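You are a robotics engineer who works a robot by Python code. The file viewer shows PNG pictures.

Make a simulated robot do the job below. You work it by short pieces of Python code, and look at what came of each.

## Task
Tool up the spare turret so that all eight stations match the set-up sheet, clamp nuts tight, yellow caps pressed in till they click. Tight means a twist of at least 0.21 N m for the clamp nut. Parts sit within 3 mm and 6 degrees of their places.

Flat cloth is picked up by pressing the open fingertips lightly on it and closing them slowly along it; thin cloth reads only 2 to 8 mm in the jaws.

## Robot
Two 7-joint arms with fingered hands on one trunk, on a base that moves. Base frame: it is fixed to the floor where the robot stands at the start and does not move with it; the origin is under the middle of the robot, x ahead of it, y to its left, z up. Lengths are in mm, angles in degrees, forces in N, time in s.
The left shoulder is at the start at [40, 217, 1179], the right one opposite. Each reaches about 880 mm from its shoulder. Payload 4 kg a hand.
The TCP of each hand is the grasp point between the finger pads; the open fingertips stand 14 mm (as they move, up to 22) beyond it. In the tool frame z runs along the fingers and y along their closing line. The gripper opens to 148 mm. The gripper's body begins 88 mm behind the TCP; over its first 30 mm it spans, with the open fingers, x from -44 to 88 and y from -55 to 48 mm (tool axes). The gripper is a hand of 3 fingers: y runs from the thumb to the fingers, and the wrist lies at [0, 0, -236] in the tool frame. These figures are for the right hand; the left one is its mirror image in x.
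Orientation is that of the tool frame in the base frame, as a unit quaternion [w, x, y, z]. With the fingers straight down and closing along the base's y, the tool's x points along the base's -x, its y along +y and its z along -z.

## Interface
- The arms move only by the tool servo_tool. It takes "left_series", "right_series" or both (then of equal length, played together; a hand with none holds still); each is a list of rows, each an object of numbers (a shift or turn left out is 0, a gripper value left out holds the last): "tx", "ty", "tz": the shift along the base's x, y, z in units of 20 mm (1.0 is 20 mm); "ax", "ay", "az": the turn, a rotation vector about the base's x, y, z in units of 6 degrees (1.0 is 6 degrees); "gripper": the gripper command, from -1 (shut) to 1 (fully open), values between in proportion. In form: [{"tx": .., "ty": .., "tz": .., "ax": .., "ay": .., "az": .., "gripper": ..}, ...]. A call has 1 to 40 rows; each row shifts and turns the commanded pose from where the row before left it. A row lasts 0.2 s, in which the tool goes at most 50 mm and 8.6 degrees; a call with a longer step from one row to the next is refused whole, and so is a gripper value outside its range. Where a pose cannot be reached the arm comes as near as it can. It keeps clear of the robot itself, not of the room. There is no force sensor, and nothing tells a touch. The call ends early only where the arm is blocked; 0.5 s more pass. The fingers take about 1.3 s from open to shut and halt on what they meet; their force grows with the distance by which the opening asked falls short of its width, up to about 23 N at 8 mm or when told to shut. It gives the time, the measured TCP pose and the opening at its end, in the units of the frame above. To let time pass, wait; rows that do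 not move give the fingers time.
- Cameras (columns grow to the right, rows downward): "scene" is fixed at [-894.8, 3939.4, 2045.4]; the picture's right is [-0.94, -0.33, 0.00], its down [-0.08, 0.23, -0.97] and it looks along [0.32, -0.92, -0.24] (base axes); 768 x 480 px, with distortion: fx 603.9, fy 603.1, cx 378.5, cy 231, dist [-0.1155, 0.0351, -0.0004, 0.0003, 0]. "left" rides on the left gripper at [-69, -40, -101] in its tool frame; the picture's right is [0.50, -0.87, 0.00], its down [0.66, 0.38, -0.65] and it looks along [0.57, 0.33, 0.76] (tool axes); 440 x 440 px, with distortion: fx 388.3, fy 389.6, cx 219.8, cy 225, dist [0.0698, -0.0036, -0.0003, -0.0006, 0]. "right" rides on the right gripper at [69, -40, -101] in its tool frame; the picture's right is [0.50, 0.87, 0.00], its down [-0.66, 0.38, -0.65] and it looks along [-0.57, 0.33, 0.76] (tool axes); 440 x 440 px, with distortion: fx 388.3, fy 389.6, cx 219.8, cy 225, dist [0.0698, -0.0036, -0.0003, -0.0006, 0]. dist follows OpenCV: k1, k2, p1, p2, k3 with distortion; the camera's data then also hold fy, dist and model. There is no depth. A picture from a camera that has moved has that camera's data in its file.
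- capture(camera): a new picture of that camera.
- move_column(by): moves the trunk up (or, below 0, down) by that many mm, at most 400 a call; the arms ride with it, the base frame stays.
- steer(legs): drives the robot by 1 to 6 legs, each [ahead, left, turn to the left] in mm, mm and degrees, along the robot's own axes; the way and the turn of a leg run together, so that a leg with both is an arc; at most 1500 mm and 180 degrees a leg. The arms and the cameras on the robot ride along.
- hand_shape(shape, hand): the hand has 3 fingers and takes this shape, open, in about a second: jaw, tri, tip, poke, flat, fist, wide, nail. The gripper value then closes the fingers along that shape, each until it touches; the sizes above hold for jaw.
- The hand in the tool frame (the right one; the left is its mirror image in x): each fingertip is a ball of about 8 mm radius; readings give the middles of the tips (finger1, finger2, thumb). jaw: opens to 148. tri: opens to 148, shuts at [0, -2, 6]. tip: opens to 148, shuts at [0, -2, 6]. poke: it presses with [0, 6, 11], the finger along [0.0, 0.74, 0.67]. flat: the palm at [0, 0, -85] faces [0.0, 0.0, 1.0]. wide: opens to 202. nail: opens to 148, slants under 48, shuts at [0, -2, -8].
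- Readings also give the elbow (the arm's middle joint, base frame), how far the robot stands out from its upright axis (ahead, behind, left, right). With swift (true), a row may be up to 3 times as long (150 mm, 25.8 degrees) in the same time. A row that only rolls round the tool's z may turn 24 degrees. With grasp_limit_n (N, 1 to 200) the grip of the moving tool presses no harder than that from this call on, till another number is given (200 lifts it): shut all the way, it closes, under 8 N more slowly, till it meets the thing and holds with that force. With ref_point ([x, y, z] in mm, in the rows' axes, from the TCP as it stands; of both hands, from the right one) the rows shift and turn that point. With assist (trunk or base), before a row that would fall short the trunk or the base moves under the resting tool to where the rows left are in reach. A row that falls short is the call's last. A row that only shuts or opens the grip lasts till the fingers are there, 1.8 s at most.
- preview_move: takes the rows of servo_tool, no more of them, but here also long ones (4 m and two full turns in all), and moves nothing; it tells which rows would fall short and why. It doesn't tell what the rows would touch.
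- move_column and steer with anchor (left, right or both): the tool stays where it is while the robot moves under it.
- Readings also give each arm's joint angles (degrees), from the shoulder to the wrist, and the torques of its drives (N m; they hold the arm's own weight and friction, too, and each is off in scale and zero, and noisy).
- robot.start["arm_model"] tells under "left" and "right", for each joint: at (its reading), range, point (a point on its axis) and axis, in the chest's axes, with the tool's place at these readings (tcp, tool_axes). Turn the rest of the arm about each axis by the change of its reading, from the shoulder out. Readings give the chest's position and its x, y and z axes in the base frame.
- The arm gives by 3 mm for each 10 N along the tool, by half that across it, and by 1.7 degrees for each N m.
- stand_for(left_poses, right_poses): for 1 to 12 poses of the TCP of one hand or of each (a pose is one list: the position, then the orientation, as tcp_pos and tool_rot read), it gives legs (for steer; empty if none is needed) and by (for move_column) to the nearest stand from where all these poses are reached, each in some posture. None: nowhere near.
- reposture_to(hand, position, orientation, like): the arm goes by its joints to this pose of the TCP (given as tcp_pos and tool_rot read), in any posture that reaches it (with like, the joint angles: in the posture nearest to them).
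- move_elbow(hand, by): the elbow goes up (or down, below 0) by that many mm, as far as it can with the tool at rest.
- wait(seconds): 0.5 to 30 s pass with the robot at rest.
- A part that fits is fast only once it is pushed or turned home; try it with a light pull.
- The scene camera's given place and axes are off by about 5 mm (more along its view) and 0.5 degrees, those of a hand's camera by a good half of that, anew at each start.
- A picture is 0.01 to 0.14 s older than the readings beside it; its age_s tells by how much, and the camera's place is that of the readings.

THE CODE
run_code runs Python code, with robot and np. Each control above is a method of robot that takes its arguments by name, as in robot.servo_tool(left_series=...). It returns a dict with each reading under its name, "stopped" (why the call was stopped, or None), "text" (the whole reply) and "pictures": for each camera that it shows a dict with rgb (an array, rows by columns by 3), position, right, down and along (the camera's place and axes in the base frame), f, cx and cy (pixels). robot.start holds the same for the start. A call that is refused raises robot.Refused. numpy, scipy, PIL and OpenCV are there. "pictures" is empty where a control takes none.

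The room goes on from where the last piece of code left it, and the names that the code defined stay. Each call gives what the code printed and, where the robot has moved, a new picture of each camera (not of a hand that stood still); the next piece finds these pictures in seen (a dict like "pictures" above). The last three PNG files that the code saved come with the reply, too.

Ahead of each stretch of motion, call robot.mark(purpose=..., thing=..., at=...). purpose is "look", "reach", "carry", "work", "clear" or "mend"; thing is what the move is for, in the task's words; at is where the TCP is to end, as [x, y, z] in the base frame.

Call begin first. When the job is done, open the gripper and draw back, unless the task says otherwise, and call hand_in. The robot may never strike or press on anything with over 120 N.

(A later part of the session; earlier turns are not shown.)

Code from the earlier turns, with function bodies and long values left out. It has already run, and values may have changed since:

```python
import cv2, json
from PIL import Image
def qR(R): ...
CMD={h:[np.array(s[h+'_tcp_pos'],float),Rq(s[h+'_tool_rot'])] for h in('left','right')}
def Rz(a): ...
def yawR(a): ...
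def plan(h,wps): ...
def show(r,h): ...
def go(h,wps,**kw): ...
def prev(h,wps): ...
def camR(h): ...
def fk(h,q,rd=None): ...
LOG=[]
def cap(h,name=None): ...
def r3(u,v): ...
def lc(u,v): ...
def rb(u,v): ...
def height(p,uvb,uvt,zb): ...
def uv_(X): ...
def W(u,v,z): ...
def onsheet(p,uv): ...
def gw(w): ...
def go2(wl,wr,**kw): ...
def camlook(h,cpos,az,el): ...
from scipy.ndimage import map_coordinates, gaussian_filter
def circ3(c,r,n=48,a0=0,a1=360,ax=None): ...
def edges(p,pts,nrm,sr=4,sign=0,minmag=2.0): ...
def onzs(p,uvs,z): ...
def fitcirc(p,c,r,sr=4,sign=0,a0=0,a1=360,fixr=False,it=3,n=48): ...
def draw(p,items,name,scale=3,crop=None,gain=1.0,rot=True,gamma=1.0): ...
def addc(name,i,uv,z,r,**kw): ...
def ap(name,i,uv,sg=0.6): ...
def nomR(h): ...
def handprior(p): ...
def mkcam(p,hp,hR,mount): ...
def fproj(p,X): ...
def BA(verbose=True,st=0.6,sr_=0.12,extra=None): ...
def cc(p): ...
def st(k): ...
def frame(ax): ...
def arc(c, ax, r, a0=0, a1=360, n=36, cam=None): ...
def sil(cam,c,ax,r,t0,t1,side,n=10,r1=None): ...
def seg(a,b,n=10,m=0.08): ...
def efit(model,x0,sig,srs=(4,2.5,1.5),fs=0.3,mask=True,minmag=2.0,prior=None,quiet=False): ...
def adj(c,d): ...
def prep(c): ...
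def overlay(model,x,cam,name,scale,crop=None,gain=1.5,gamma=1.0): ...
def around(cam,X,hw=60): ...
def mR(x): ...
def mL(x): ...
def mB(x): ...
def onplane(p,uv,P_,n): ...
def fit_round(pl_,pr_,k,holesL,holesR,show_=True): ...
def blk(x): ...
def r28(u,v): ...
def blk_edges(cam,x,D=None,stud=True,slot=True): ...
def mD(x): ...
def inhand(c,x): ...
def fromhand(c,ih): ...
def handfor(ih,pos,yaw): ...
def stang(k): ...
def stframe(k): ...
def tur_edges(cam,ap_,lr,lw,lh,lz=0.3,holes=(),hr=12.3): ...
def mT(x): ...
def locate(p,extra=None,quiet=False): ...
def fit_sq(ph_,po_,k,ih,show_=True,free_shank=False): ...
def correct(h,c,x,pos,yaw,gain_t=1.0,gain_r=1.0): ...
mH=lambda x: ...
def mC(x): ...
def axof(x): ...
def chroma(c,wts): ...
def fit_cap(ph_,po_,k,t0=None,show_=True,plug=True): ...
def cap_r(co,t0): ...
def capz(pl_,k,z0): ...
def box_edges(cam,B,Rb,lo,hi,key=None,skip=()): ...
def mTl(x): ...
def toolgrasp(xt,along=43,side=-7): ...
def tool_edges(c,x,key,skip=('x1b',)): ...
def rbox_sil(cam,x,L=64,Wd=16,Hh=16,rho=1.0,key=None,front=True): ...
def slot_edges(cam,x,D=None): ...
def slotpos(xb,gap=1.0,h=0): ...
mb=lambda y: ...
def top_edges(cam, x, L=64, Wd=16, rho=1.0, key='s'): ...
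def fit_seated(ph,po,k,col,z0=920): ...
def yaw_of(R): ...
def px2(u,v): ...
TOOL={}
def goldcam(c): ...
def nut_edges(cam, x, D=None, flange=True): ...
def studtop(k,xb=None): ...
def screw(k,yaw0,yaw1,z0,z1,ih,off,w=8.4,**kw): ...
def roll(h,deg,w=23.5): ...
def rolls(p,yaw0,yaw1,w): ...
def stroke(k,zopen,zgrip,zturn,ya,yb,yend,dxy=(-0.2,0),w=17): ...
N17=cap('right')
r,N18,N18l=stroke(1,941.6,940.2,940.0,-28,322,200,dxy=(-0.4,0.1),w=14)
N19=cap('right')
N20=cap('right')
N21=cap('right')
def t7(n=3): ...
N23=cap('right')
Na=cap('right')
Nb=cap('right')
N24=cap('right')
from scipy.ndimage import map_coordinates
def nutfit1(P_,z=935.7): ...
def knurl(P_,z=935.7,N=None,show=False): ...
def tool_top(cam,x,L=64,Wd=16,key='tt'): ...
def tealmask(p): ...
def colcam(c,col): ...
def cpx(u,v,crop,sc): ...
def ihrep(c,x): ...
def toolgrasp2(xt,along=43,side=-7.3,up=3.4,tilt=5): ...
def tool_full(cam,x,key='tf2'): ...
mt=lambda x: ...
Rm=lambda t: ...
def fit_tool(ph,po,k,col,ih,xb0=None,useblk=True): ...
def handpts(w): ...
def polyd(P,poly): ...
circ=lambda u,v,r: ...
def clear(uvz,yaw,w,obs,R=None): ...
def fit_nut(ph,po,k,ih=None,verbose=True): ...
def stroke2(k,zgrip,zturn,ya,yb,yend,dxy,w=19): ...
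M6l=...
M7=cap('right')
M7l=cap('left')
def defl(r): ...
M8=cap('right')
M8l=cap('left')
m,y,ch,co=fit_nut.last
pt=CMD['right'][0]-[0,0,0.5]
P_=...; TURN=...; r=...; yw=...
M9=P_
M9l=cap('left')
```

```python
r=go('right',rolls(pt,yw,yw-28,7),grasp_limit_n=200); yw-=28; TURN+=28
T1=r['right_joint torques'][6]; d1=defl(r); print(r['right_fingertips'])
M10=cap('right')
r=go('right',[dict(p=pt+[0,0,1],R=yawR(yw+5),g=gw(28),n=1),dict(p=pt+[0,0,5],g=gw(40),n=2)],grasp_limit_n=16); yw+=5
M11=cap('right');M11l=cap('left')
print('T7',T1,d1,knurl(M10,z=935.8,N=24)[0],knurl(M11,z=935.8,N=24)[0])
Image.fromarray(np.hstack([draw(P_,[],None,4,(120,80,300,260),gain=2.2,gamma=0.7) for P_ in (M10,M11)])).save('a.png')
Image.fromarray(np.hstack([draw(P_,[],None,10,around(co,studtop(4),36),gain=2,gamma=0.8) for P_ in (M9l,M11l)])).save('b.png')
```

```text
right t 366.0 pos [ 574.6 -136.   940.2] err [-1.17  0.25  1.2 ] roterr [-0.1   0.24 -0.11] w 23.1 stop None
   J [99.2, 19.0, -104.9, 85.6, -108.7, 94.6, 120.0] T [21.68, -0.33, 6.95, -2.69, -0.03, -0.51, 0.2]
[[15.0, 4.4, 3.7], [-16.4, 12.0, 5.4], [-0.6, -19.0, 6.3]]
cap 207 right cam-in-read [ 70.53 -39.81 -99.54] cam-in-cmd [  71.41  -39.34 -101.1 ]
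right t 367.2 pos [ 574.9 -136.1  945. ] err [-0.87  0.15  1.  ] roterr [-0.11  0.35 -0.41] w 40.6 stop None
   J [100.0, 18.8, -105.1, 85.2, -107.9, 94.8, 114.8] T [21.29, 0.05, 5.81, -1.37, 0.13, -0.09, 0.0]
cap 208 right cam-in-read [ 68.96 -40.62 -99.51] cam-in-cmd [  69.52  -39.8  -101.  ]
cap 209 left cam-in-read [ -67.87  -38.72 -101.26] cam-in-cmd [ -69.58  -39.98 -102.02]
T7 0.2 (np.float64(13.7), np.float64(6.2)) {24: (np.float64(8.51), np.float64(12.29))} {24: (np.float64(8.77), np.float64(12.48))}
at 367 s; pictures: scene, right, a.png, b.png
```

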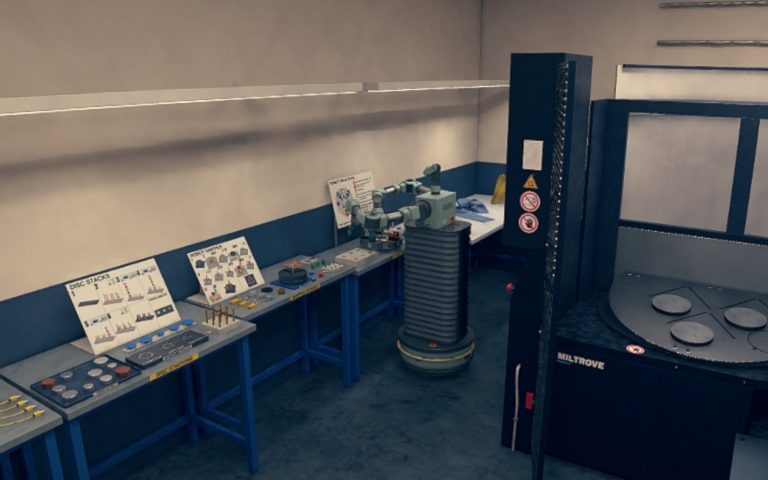

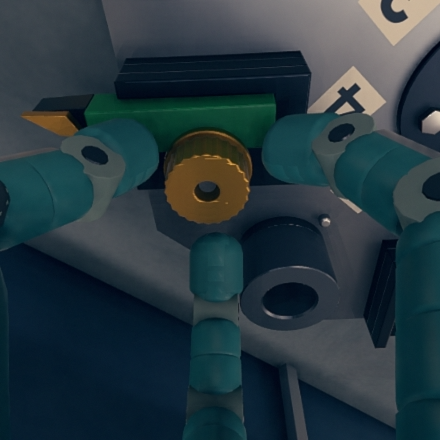

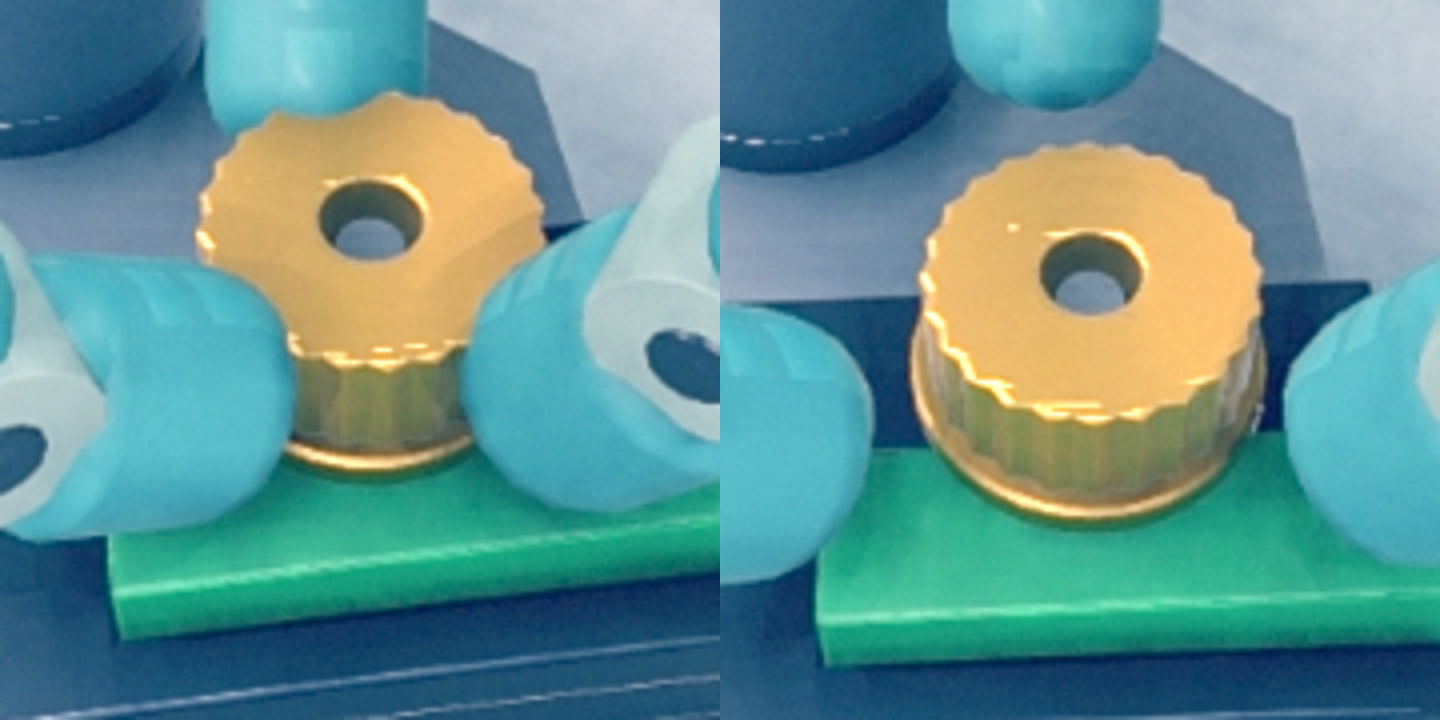

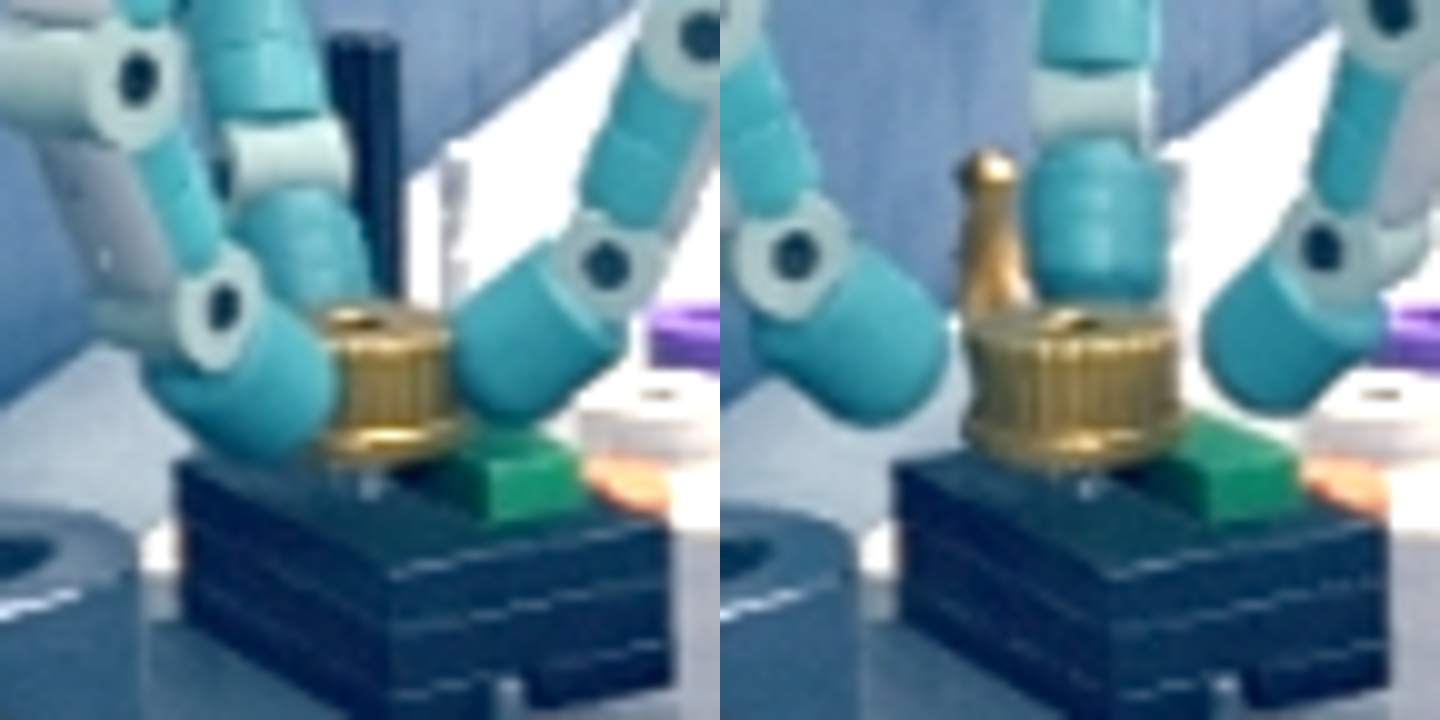

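```python
def rect(P_,z=935.8,s=12):
    ch,t=nutfit1(P_,z); g=np.arange(-15,15,1/s); X,Y=np.meshgrid(g,-g)
    Pw=t+np.stack([X,Y,0*X],-1); q=fproj(ch,Pw.reshape(-1,3))
    im=map_coordinates(ch['rgb'].astype(float).sum(2),[q[:,1],q[:,0]],order=3).reshape(X.shape)
    hp=(gaussian_filter(im,2.5)-gaussian_filter(im,14))/gaussian_filter(im,14)
    return np.clip(128+hp*2500,0,255)
ims=[rect(P_) for P_ in (M8,LOG[204],M9,M10,M11)]
ims2=[rect(P_) for P_ in (N19,N20,N21,N23,N24)]
Image.fromarray(np.vstack([np.hstack(ims),np.hstack(ims2)]).astype(np.uint8)).save('a.png')
```

```text
at 367 s; pictures: a.png
```

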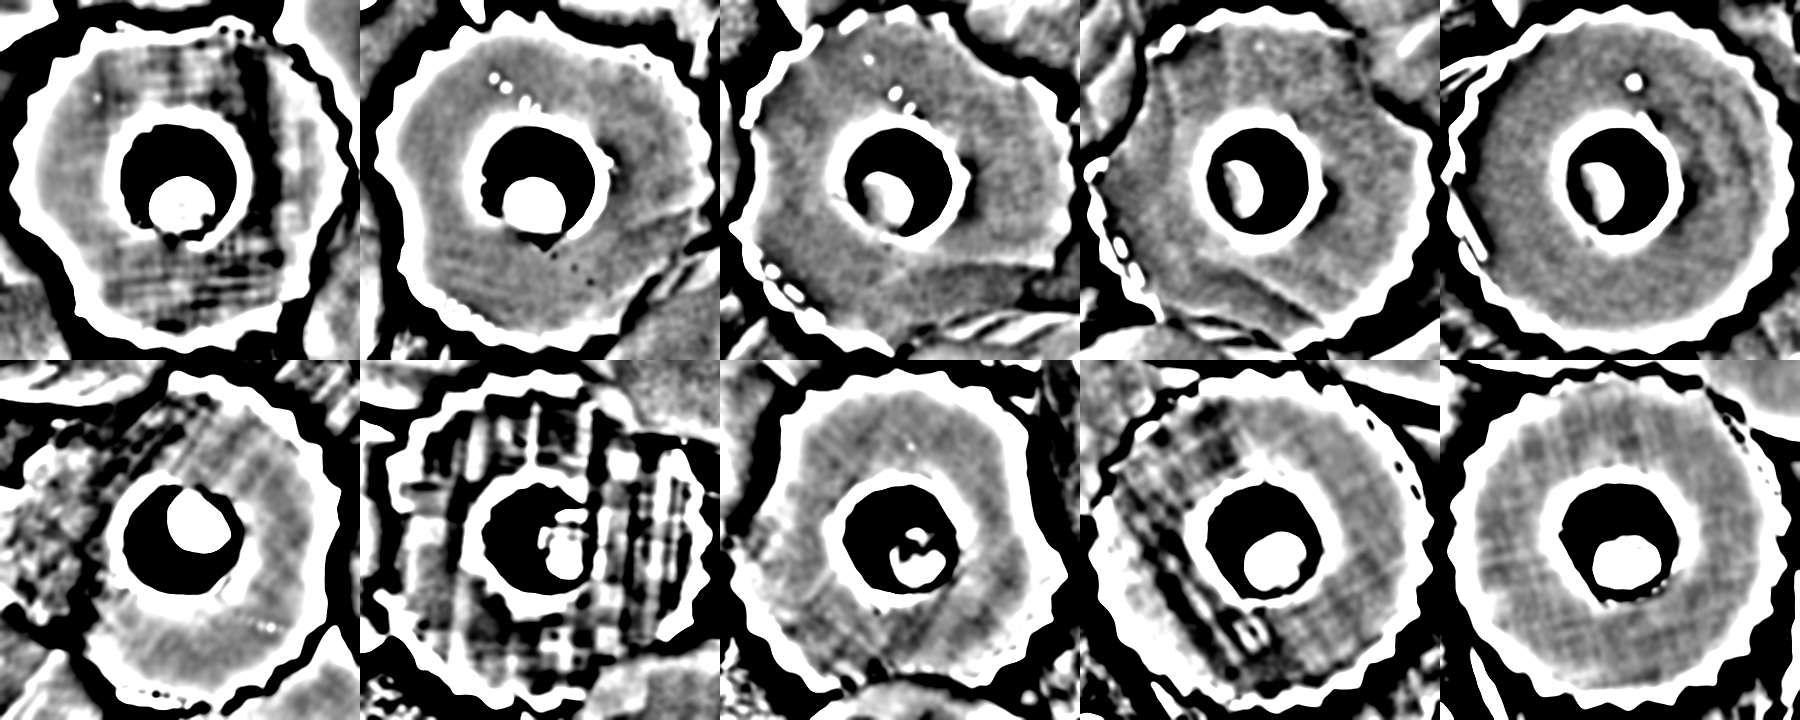

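```python
c,xn,d=fit_nut(M11,M11l,4,ih=[0,0,8.5],verbose=False)
ch,t=nutfit1(M11,935.6); ihn=ch['hR'].inv().apply(t-ch['hp']); print('single view',ihn,t)
off=c['hp']-CMD['right'][0]
pg=np.r_[xn[:2]-off[:2],938.6]; print(pg-studtop(4))
yw=30
r=go('right',rolls(CMD['right'][0],-2,22,23.9)+[dict(p=pg,R=yawR(yw),n=2),dict(p=pg,g=-1,n=1)],grasp_limit_n=20)
P_=cap('right'); MS=[P_]
ch,t=nutfit1(P_,935.6); print('in hand',ch['hR'].inv().apply(t-ch['hp']),r['right_fingertips'],knurl(P_,z=935.6,N=24)[0])
Ml=cap('left')
draw(P_,[],'a.png',4,(120,80,300,260),gain=2.2,gamma=0.7)
draw(Ml,[],'b.png',10,around(co,studtop(4),36),gain=2,gamma=0.8)
```

```text
camadj [ 0.43  0.53 -0.53  0.03 -0.02  0.06] inhand [-0.44 -1.2   8.06] tilt [0.95 1.09] sd [0.12 0.11 0.16] [0.17 0.08 0.22 0.5  0.47]
bottom - stud top [ -0.06  -0.56 -12.2 ] top-stud [ 0.2  -0.27  3.  ] top z 935.6475617384699 hand-cmd [-0.45  0.35 -0.3 ]
single view [-2.01 -0.65 10.2 ] [ 576.81 -137.19  934.03]
[ 0.64 -0.63  5.95]
right t 369.7 pos [ 574.9 -138.   938.2] err [-1.21 -0.52 -0.4 ] roterr [-0.03  0.11 -0.57] w 24.6 stop None
   J [100.7, 18.7, -107.5, 85.5, -106.1, 92.0, 84.0] T [21.92, -1.5, 6.94, -2.13, -0.08, -0.49, -0.01]
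cap 210 right cam-in-read [  69.73  -38.33 -100.88] cam-in-cmd [  71.22  -37.54 -100.6 ]
in hand [-2.48  0.8   4.29] [[16.3, 7.4, 5.7], [-16.5, 10.5, 6.1], [-0.4, -20.2, 5.2]] {24: (np.float64(5.34), np.float64(13.81))}
cap 211 left cam-in-read [ -67.87  -38.72 -101.26] cam-in-cmd [ -69.3   -39.85 -101.94]
at 370 s; pictures: scene, right, a.png, b.png
```

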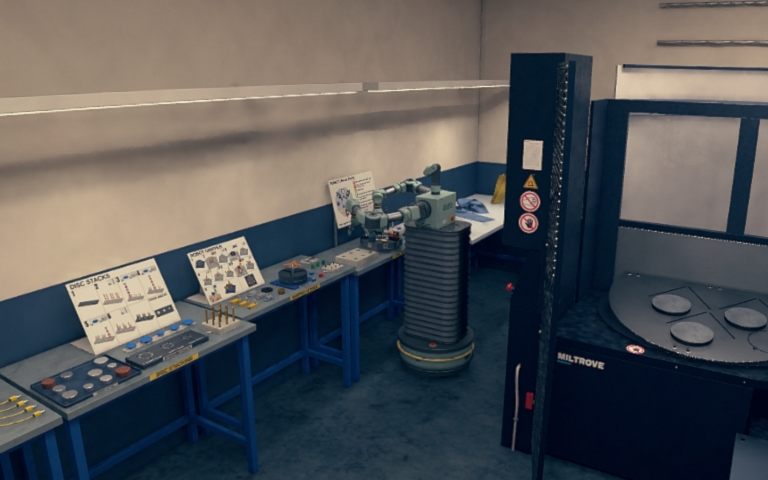

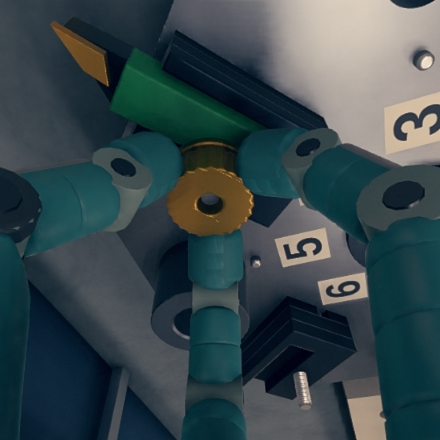

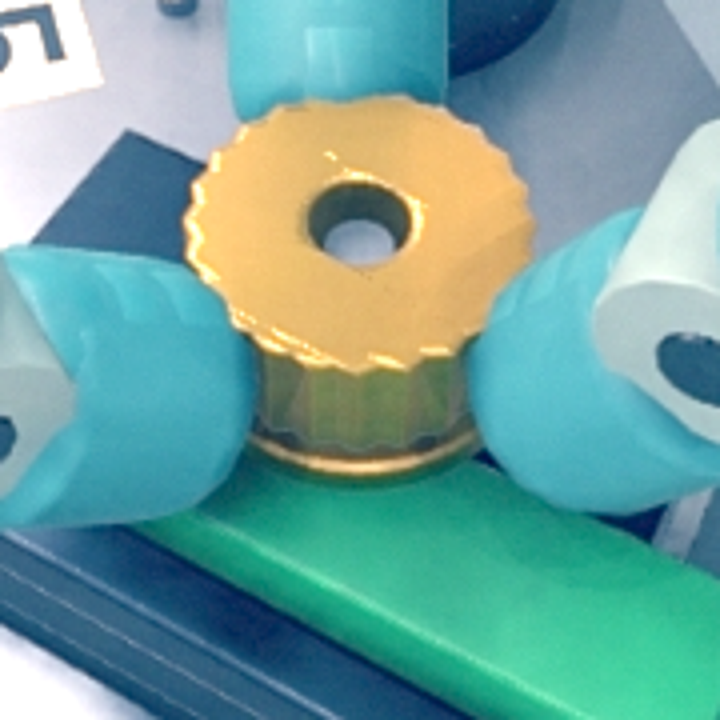

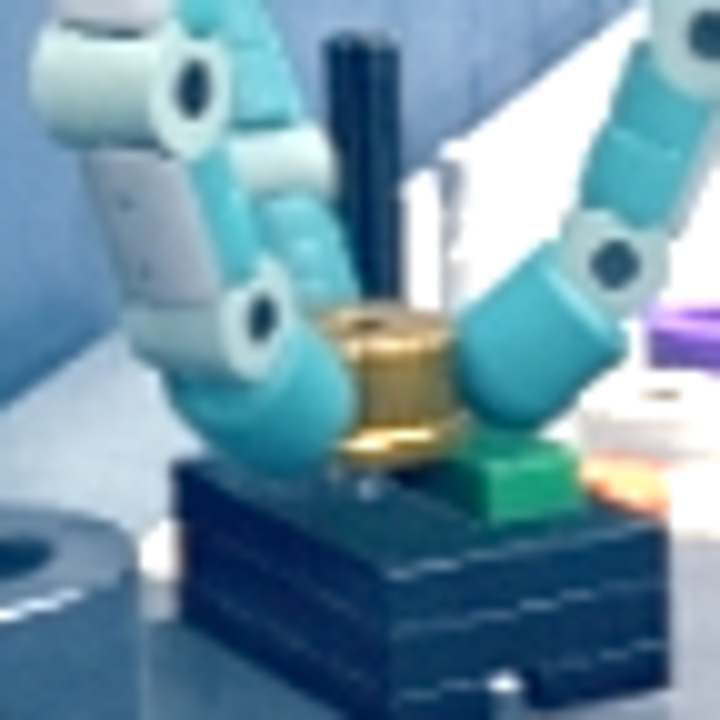

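```python
pt=CMD['right'][0].copy(); rec=[]
for i in range(6):
    yw-=7; r=go('right',[dict(p=pt,R=yawR(yw),n=1)]); MS.append(cap('right')); t=np.array(r['right_fingertips'])
    rec.append((yw,r['right_joint torques'][6],defl(r),t[:,2].tolist()))
    if t[:,2].min()<2.5 or (len(rec)>1 and (rec[-1][1]+rec[-2][1])/2>=0.31): break
if t[:,2].min()<2.5: r=go('right',[dict(p=pt+[0,0,1],R=yawR(yw+5),g=gw(28),n=1),dict(p=pt+[0,0,5],g=gw(40),n=2)])
for q,P_ in zip(rec,MS[1:]): print(q,knurl(P_,z=935.6,N=24)[0])
Image.fromarray(np.vstack([np.hstack([draw(P_,[],None,3,(120,80,300,260),gain=2.2,gamma=0.7) for P_ in row]) for row in ((MS+MS[-1:]*6)[1:4],(MS+MS[-1:]*6)[4:7])])).save('a.png')
```

```text
right t 370.5 pos [ 575.  -137.6  937.9] err [-1.11 -0.12 -0.7 ] roterr [-0.16  0.2  -0.16] w 25.7 stop None
   J [100.4, 18.6, -107.0, 85.3, -106.5, 92.6, 90.4] T [23.61, -1.45, 7.59, -2.51, 0.14, -0.46, -0.01]
cap 212 right cam-in-read [  69.73  -38.64 -100.65] cam-in-cmd [  70.47  -38.01 -100.3 ]
right t 371.2 pos [ 575.5 -137.5  939.5] err [-0.61 -0.02  0.9 ] roterr [-0.27  0.31 -0.37] w 25.7 stop None
   J [100.1, 18.7, -106.5, 85.3, -107.1, 93.1, 97.4] T [23.4, -0.39, 7.83, -2.04, 0.01, -0.5, 0.08]
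cap 213 right cam-in-read [ 70.54 -38.6  -99.22] cam-in-cmd [  70.74  -37.68 -100.7 ]
right t 371.9 pos [ 575.8 -137.5  939.8] err [-0.31 -0.02  1.2 ] roterr [-0.12  0.11 -0.17] w 25.7 stop None
   J [99.8, 18.7, -106.0, 85.1, -107.5, 93.7, 103.8] T [22.2, -0.25, 7.25, -2.36, 0.02, -0.32, 0.19]
cap 214 right cam-in-read [  68.45  -38.77 -100.18] cam-in-cmd [  68.66  -38.35 -101.6 ]
right t 372.7 pos [ 576.  -137.9  939.9] err [-0.11 -0.42  1.3 ] roterr [-0.12  0.46 -0.05] w 25.4 stop None
   J [99.5, 18.8, -105.5, 84.9, -108.1, 94.2, 110.4] T [22.48, -0.64, 6.88, -2.5, -0.11, -0.23, 0.24]
cap 215 right cam-in-read [ 69.36 -39.08 -98.87] cam-in-cmd [  68.73  -39.24 -100.8 ]
right t 373.4 pos [ 574.  -136.7  940.4] err [-2.11  0.78  1.8 ] roterr [ 0.    0.11 -0.04] w 25.4 stop None
   J [99.1, 19.0, -104.8, 85.4, -108.7, 94.6, 117.7] T [22.64, 0.32, 7.18, -2.73, -0.75, -0.96, 0.16]
cap 216 right cam-in-read [ 70.85 -38.97 -99.16] cam-in-cmd [  72.85  -38.31 -101.1 ]
right t 374.5 pos [ 576.2 -135.2  939.5] err [0.09 2.28 0.9 ] roterr [-0.1   0.13  0.07] w 25.8 stop None
   J [98.8, 19.0, -104.3, 85.3, -109.4, 95.1, 124.5] T [21.41, 0.81, 5.19, -2.61, -0.41, -0.01, 0.04]
cap 217 right cam-in-read [ 70.32 -40.7  -99.69] cam-in-cmd [  70.49  -38.31 -100.8 ]
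right t 375.7 pos [ 576.1 -137.2  944.9] err [-0.01  0.28  1.3 ] roterr [ 0.    0.   -0.45] w 39.1 stop None
   J [99.6, 19.1, -104.5, 85.6, -109.0, 95.1, 120.0] T [21.46, -0.7, 5.76, -1.79, 0.13, -0.02, -0.07]
(23, -0.01, (np.float64(6.8), np.float64(8.1)), [5.0, 5.5, 5.2]) {24: (np.float64(6.02), np.float64(13.22))}
(16, 0.08, (np.float64(2.0), np.float64(5.9)), [4.4, 5.8, 4.2]) {24: (np.float64(5.91), np.float64(13.07))}
(9, 0.19, (np.float64(2.0), np.float64(0.5)), [4.4, 5.1, 5.4]) {24: (np.float64(7.15), np.float64(12.48))}
(2, 0.24, (np.float64(8.0), np.float64(5.8)), [5.1, 5.1, 5.4]) {24: (np.float64(7.06), np.float64(12.08))}
(-5, 0.16, (np.float64(6.3), np.float64(6.6)), [4.8, 4.2, 5.4]) {24: (np.float64(8.3), np.float64(12.23))}
(-12, 0.04, (np.float64(-59.7), np.float64(6.3)), [-2.2, 4.6, 5.3]) {24: (np.float64(5.5), np.float64(11.11))}
at 376 s; pictures: scene, right, a.png
```

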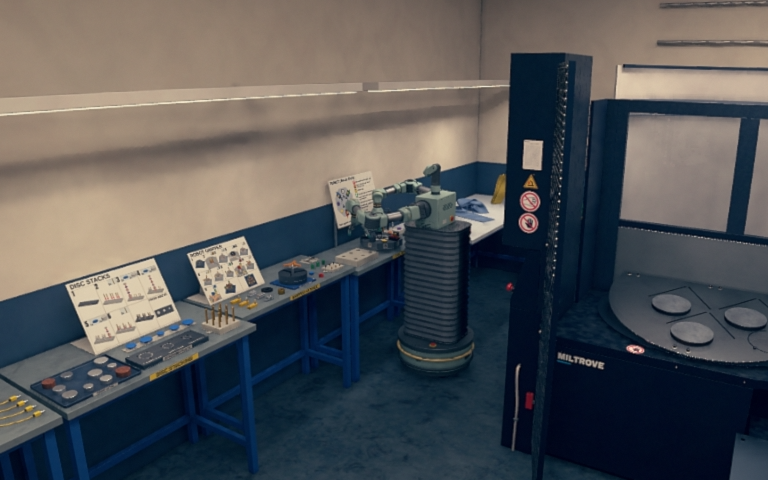

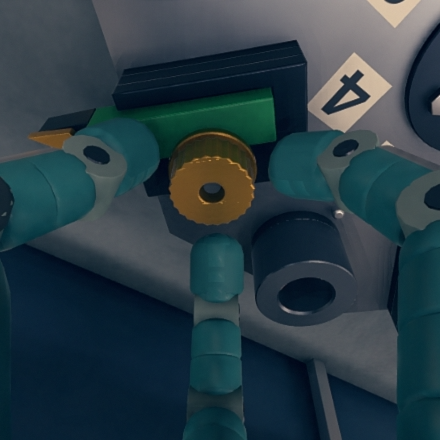

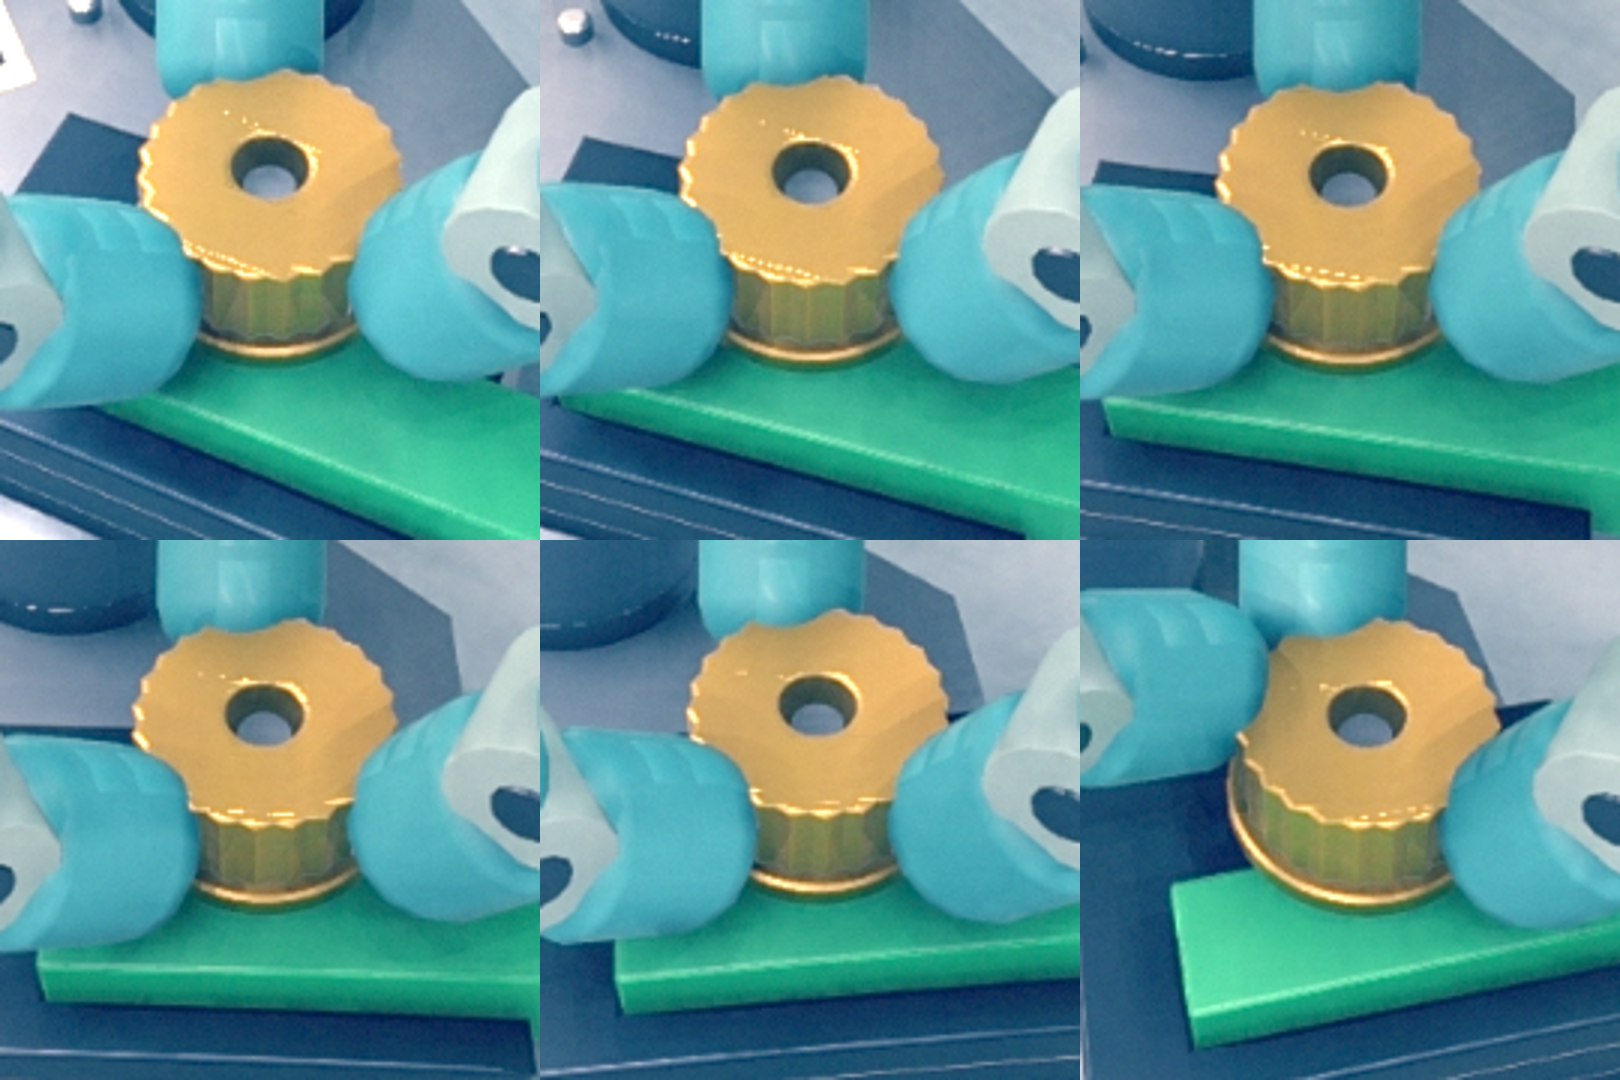

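```python
def rect2(P_,z=935.6,s=12):
    ch,t=nutfit1(P_,z); g=np.arange(-15,15,1/s); X,Y=np.meshgrid(g,-g)
    Pw=t+np.stack([X,Y,0*X],-1); q=fproj(ch,Pw.reshape(-1,3))
    im=map_coordinates(ch['rgb'].astype(float).sum(2),[q[:,1],q[:,0]],order=3).reshape(X.shape)
    med=np.median(im[(np.hypot(X,Y)>6)&(np.hypot(X,Y)<11)])
    return np.clip(90+(im/med-1)*500,0,255)
M12=cap('right')
A=[M7,LOG[204],M9,M10,M11]; B_=[MS[0],MS[1],MS[3],MS[5],M12]
Image.fromarray(np.vstack([np.hstack([rect2(P_) for P_ in row]) for row in (A,B_)]).astype(np.uint8)).save('a.png')
print([round(yaw_of(P_['rot'])) for P_ in A+B_])
```

```text
cap 218 right cam-in-read [ 69.72 -39.07 -99.3 ] cam-in-cmd [  70.08  -38.24 -100.6 ]
[-56, 43, 21, -7, -2, 29, 23, 9, -5, -7]
at 376 s; pictures: a.png
```

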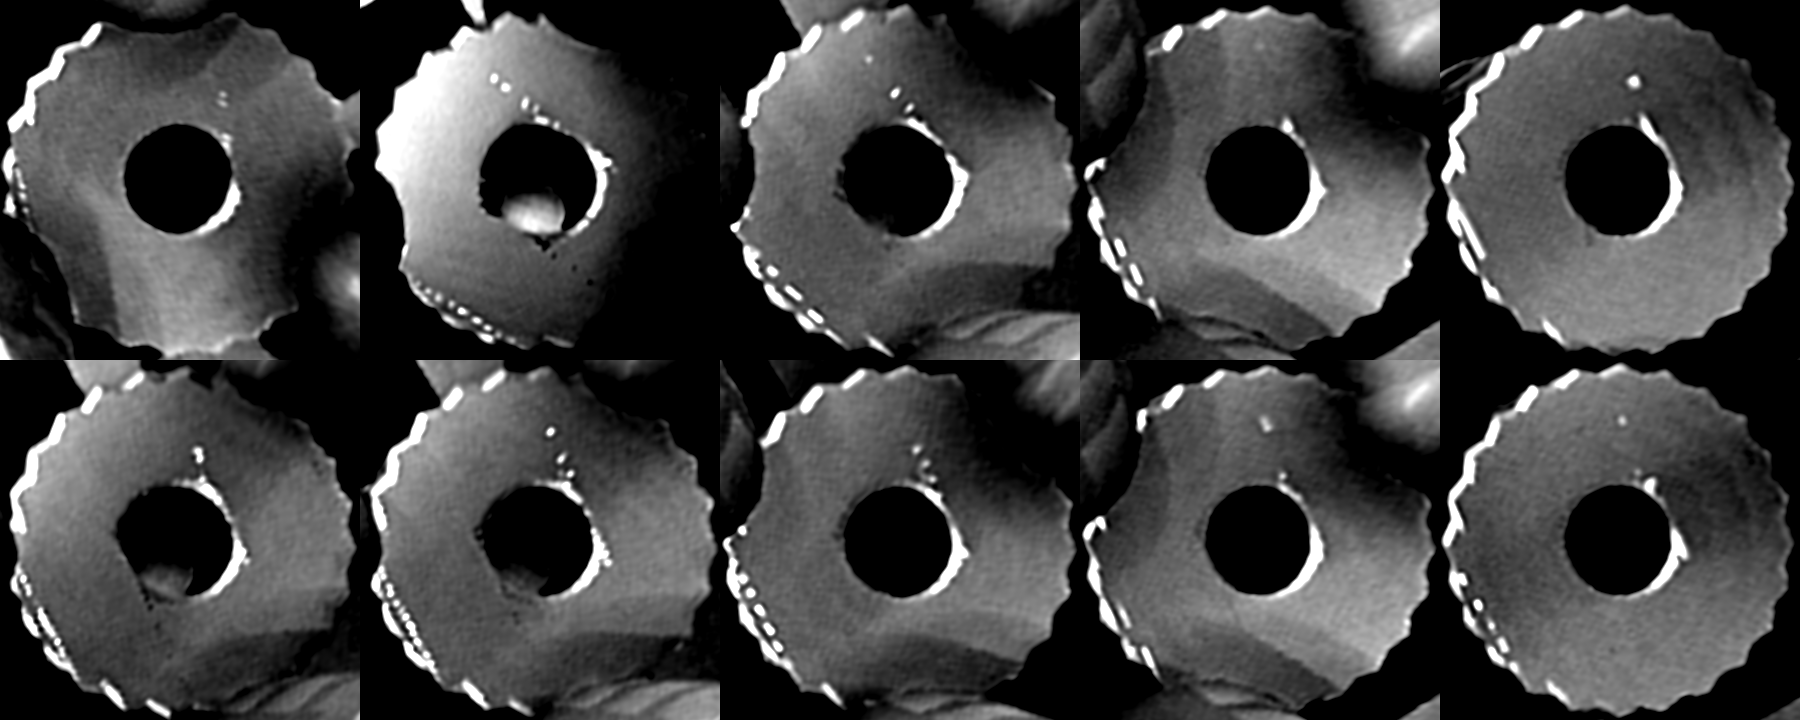

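```python
def rect3(P_,z=935.8,s=12):
    ch,t=nutfit1(P_,z); g=np.arange(-15,15,1/s); X,Y=np.meshgrid(g,-g)
    Pw=t+np.stack([X,Y,0*X],-1); q=fproj(ch,Pw.reshape(-1,3))
    im=map_coordinates(ch['rgb'].astype(float).sum(2),[q[:,1],q[:,0]],order=3).reshape(X.shape)
    from scipy.ndimage import median_filter
    bg=cv2.medianBlur(np.clip(im/3,0,255).astype(np.uint8),31)*3.+1
    return np.clip(128+(im/bg-1)*700,0,255)
A=[N17,N18,N19,N20,N21]; B_=[N23,Na,Nb,N24,M12]
Image.fromarray(np.vstack([np.hstack([rect3(P_) for P_ in row]) for row in (A,B_)]).astype(np.uint8)).save('a.png')
print([round(yaw_of(P_['rot'])) for P_ in A+B_],knurl(M12,z=935.6,N=24)[0])
```

```text
[-28, -38, -160, 145, 110, 92, 92, 68, 74, -7] {24: (np.float64(6.83), np.float64(14.24))}
at 376 s; pictures: a.png
```

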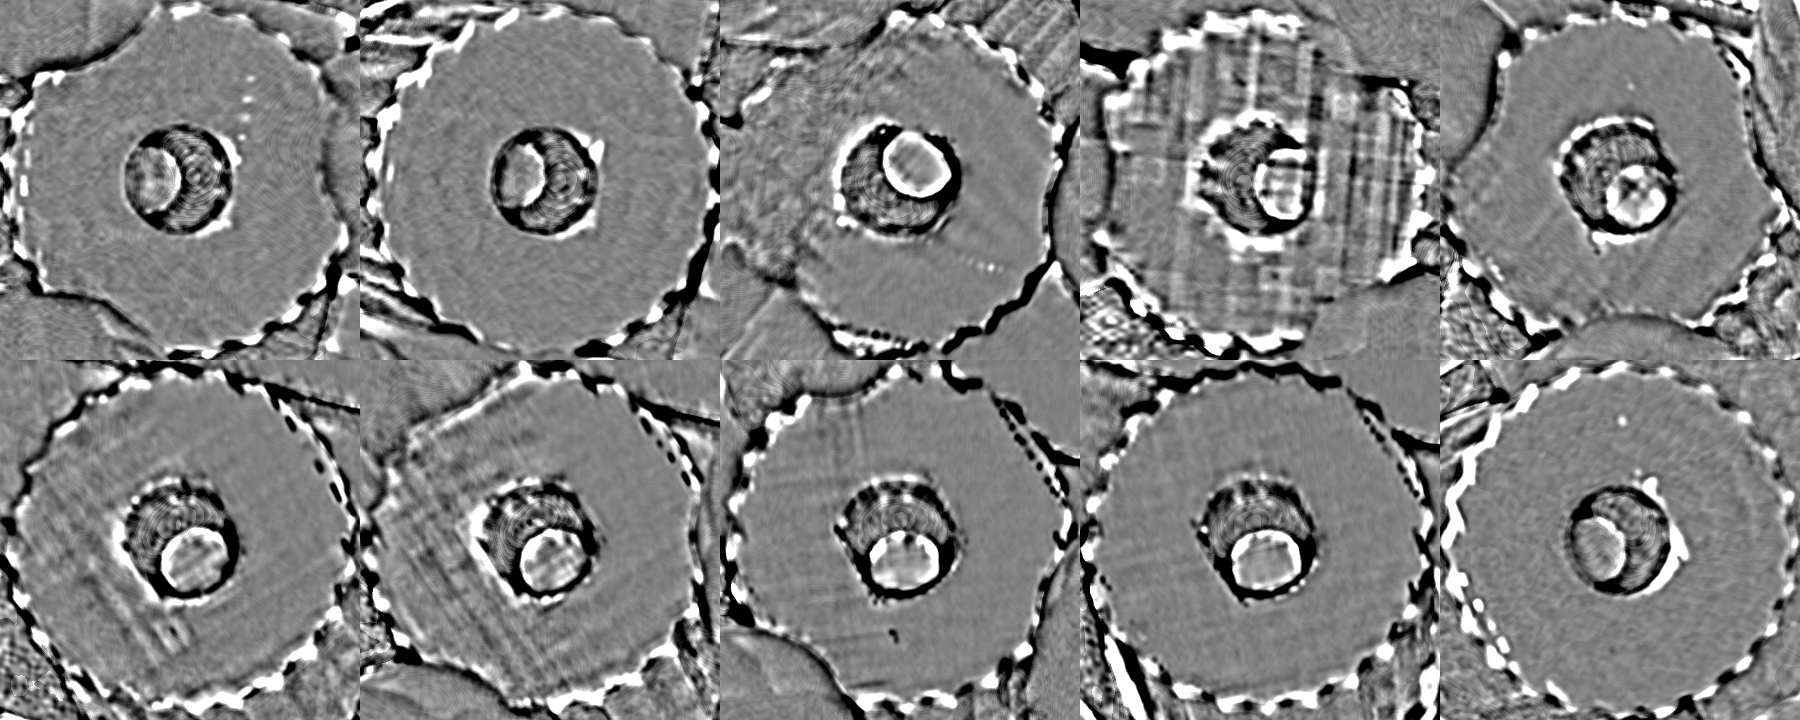

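```python
pg=np.r_[pt[:2]+[1.0,-0.5],938.8]; yw=36
r=go('right',rolls(CMD['right'][0],-7,28,18)+[dict(p=pg,R=yawR(yw),n=2),dict(p=pg,g=-1,n=1)],grasp_limit_n=20)
Ma=cap('right')
pt=pg+[0.8,-0.2,-0.6]
r=go('right',[dict(p=pt,R=yawR(yw-8.4),n=1)]+rolls(pt,yw-8.4,yw-36,14),grasp_limit_n=200); yw-=36
T1=r['right_joint torques'][6]; d1=defl(r); print(r['right_fingertips'])
Mb=cap('right')
r=go('right',[dict(p=pt+[0,0,1],R=yawR(yw+5),g=gw(28),n=1),dict(p=pt+[0,0,5],g=gw(40),n=2)],grasp_limit_n=16); yw+=5
Mc=cap('right');Mcl=cap('left')
print('T7',T1,d1,[knurl(P_,z=935.6,N=24)[0] for P_ in (Ma,Mb,Mc)])
Image.fromarray(np.hstack([draw(P_,[],None,3,(120,80,300,260),gain=2.2,gamma=0.7) for P_ in (Ma,Mb,Mc)])).save('a.png')
Image.fromarray(np.hstack([rect2(P_) for P_ in (M12,Ma,Mb,Mc)]).astype(np.uint8)).save('b.png')
```

```text
right t 378.6 pos [ 577.3 -138.   939.9] err [ 0.19 -0.02  1.1 ] roterr [-0.22 -0.07 -0.36] w 22.6 stop None
   J [100.9, 18.4, -107.7, 85.0, -105.9, 91.9, 77.4] T [22.94, 0.3, 6.32, -1.5, 0.31, 0.19, 0.0]
cap 219 right cam-in-read [ 68.42 -38.66 -99.97] cam-in-cmd [  68.39  -37.97 -101.3 ]
right t 379.9 pos [ 578.4 -140.6  940.3] err [ 0.49 -2.42  2.1 ] roterr [-0.34  0.11 -0.11] w 22.1 stop None
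   J [99.3, 18.9, -105.2, 84.7, -108.7, 94.6, 112.3] T [22.14, -2.54, 7.83, -1.71, 0.53, -0.49, 0.27]
[[19.9, 3.0, 4.9], [-12.6, 14.9, 4.7], [0.7, -16.2, 6.5]]
cap 220 right cam-in-read [ 69.52 -39.13 -98.23] cam-in-cmd [  68.91  -40.82 -100.7 ]
right t 381.9 pos [ 578.3 -138.4  944.9] err [ 0.39 -0.22  1.7 ] roterr [-0.35  0.1  -0.41] w 40.1 stop None
   J [100.1, 18.7, -105.4, 84.7, -108.0, 94.8, 107.4] T [20.49, -0.92, 5.52, -1.89, 0.11, -0.08, -0.07]
cap 221 right cam-in-read [  70.28  -38.52 -100.72] cam-in-cmd [  69.96  -37.67 -102.8 ]
cap 222 left cam-in-read [ -69.02  -38.9  -102.29] cam-in-cmd [ -69.5   -39.95 -101.97]
T7 0.27 (np.float64(21.4), np.float64(19.8)) [{24: (np.float64(6.7), np.float64(14.47))}, {24: (np.float64(6.29), np.float64(12.63))}, {24: (np.float64(8.15), np.float64(13.3))}]
at 382 s; pictures: scene, right, a.png, b.png
```

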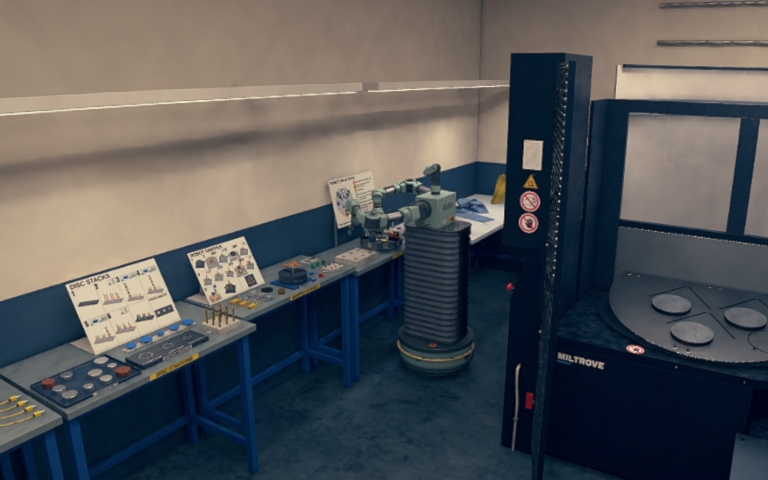

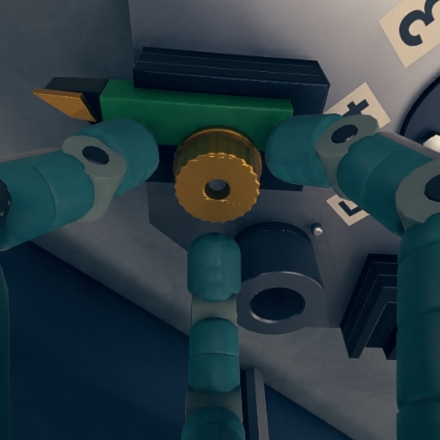

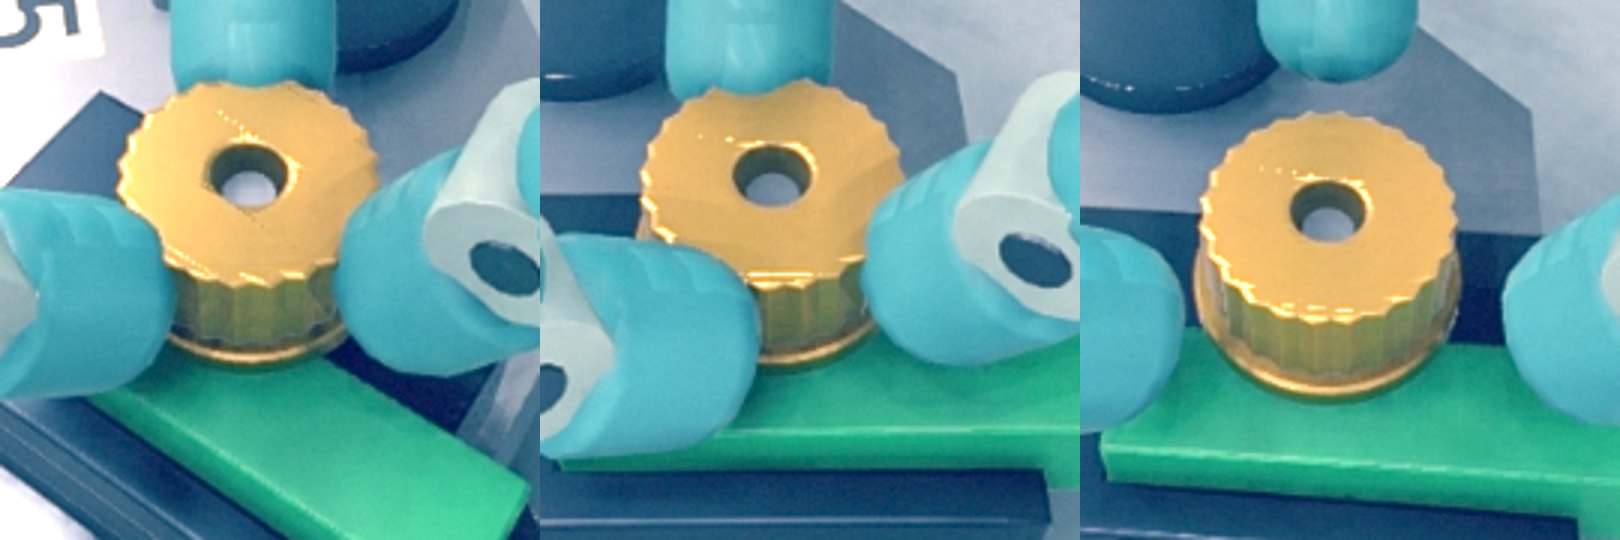

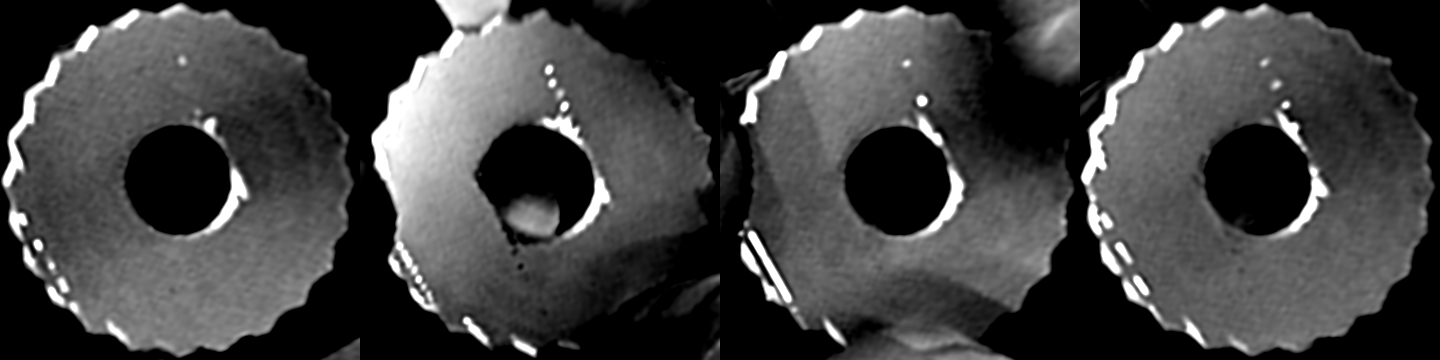

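```python
pgr,Rg=toolgrasp2(TOOL['blue']); print(uv_(pgr))
p0=CMD['right'][0]
wr=[dict(p=p0+[0,0,32],R=yawR(25),w=8.4,n=3),dict(p=W(548,-110,990),R=yawR(85),g=gw(46),w=8.4,ramp=True),dict(p=W(512,-245,975),R=yawR(150),w=8.4),dict(p=pgr+[0,0,80],R=Rz(-22)*Rg,w=8.4),dict(p=pgr+[0,0,42],R=Rg,w=8.4)]
robot.mark(purpose='reach',thing='blue tool',at=[float(v) for v in wr[-1]['p']])
rr=prev('right',wr)
if 'every row is in reach' in rr['text']:
    r=go('right',wr)
    B0=cap('right')
    cg=colcam(prep(cc(B0)),'blue')
    mt=lambda x: tool_full(cg,np.r_[x[:4],0,0])
    x,sd=efit(mt,TOOL['blue'][:4],[2,2,.6,2],srs=(7,3,1.5)); print(x,sd,cg['hp']-CMD['right'][0])
    overlay(mt,x,cg,'a.png',2.4,gain=1.5)
```

```text
[ 501.29 -296.36  837.8 ]
26 every row is in reach
right fingertips at the last pose, as now bent (base frame): [[448.0, -406.0, 874.0], [404.0, -427.0, 874.0], [408.0, -379.0, 878.0]]
right t 388.1 pos [ 419.1 -405.   880.7] err [-0.57 -1.27  0.9 ] roterr [ 0.16 -0.01 -0.36] w 44.7 stop None
   J [106.7, 60.5, -125.7, 101.9, -103.3, 79.9, -114.7] T [13.87, -4.5, 6.09, -1.22, 0.23, -0.2, 0.0]
cap 223 right cam-in-read [ 67.78 -40.69 -99.46] cam-in-cmd [  66.78  -39.2  -100.67]
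  fit n/med [(20, -0.15, 0.15), (20, 0.21, 0.21), (6, 0.01, 0.07), (6, -0.15, 0.22), 0]
[ 377.28 -416.08  833.41   25.3 ] [0.29 0.19 0.43 0.1 ] [-1.27 -1.    0.07]
at 388 s; pictures: scene, right, a.png
```

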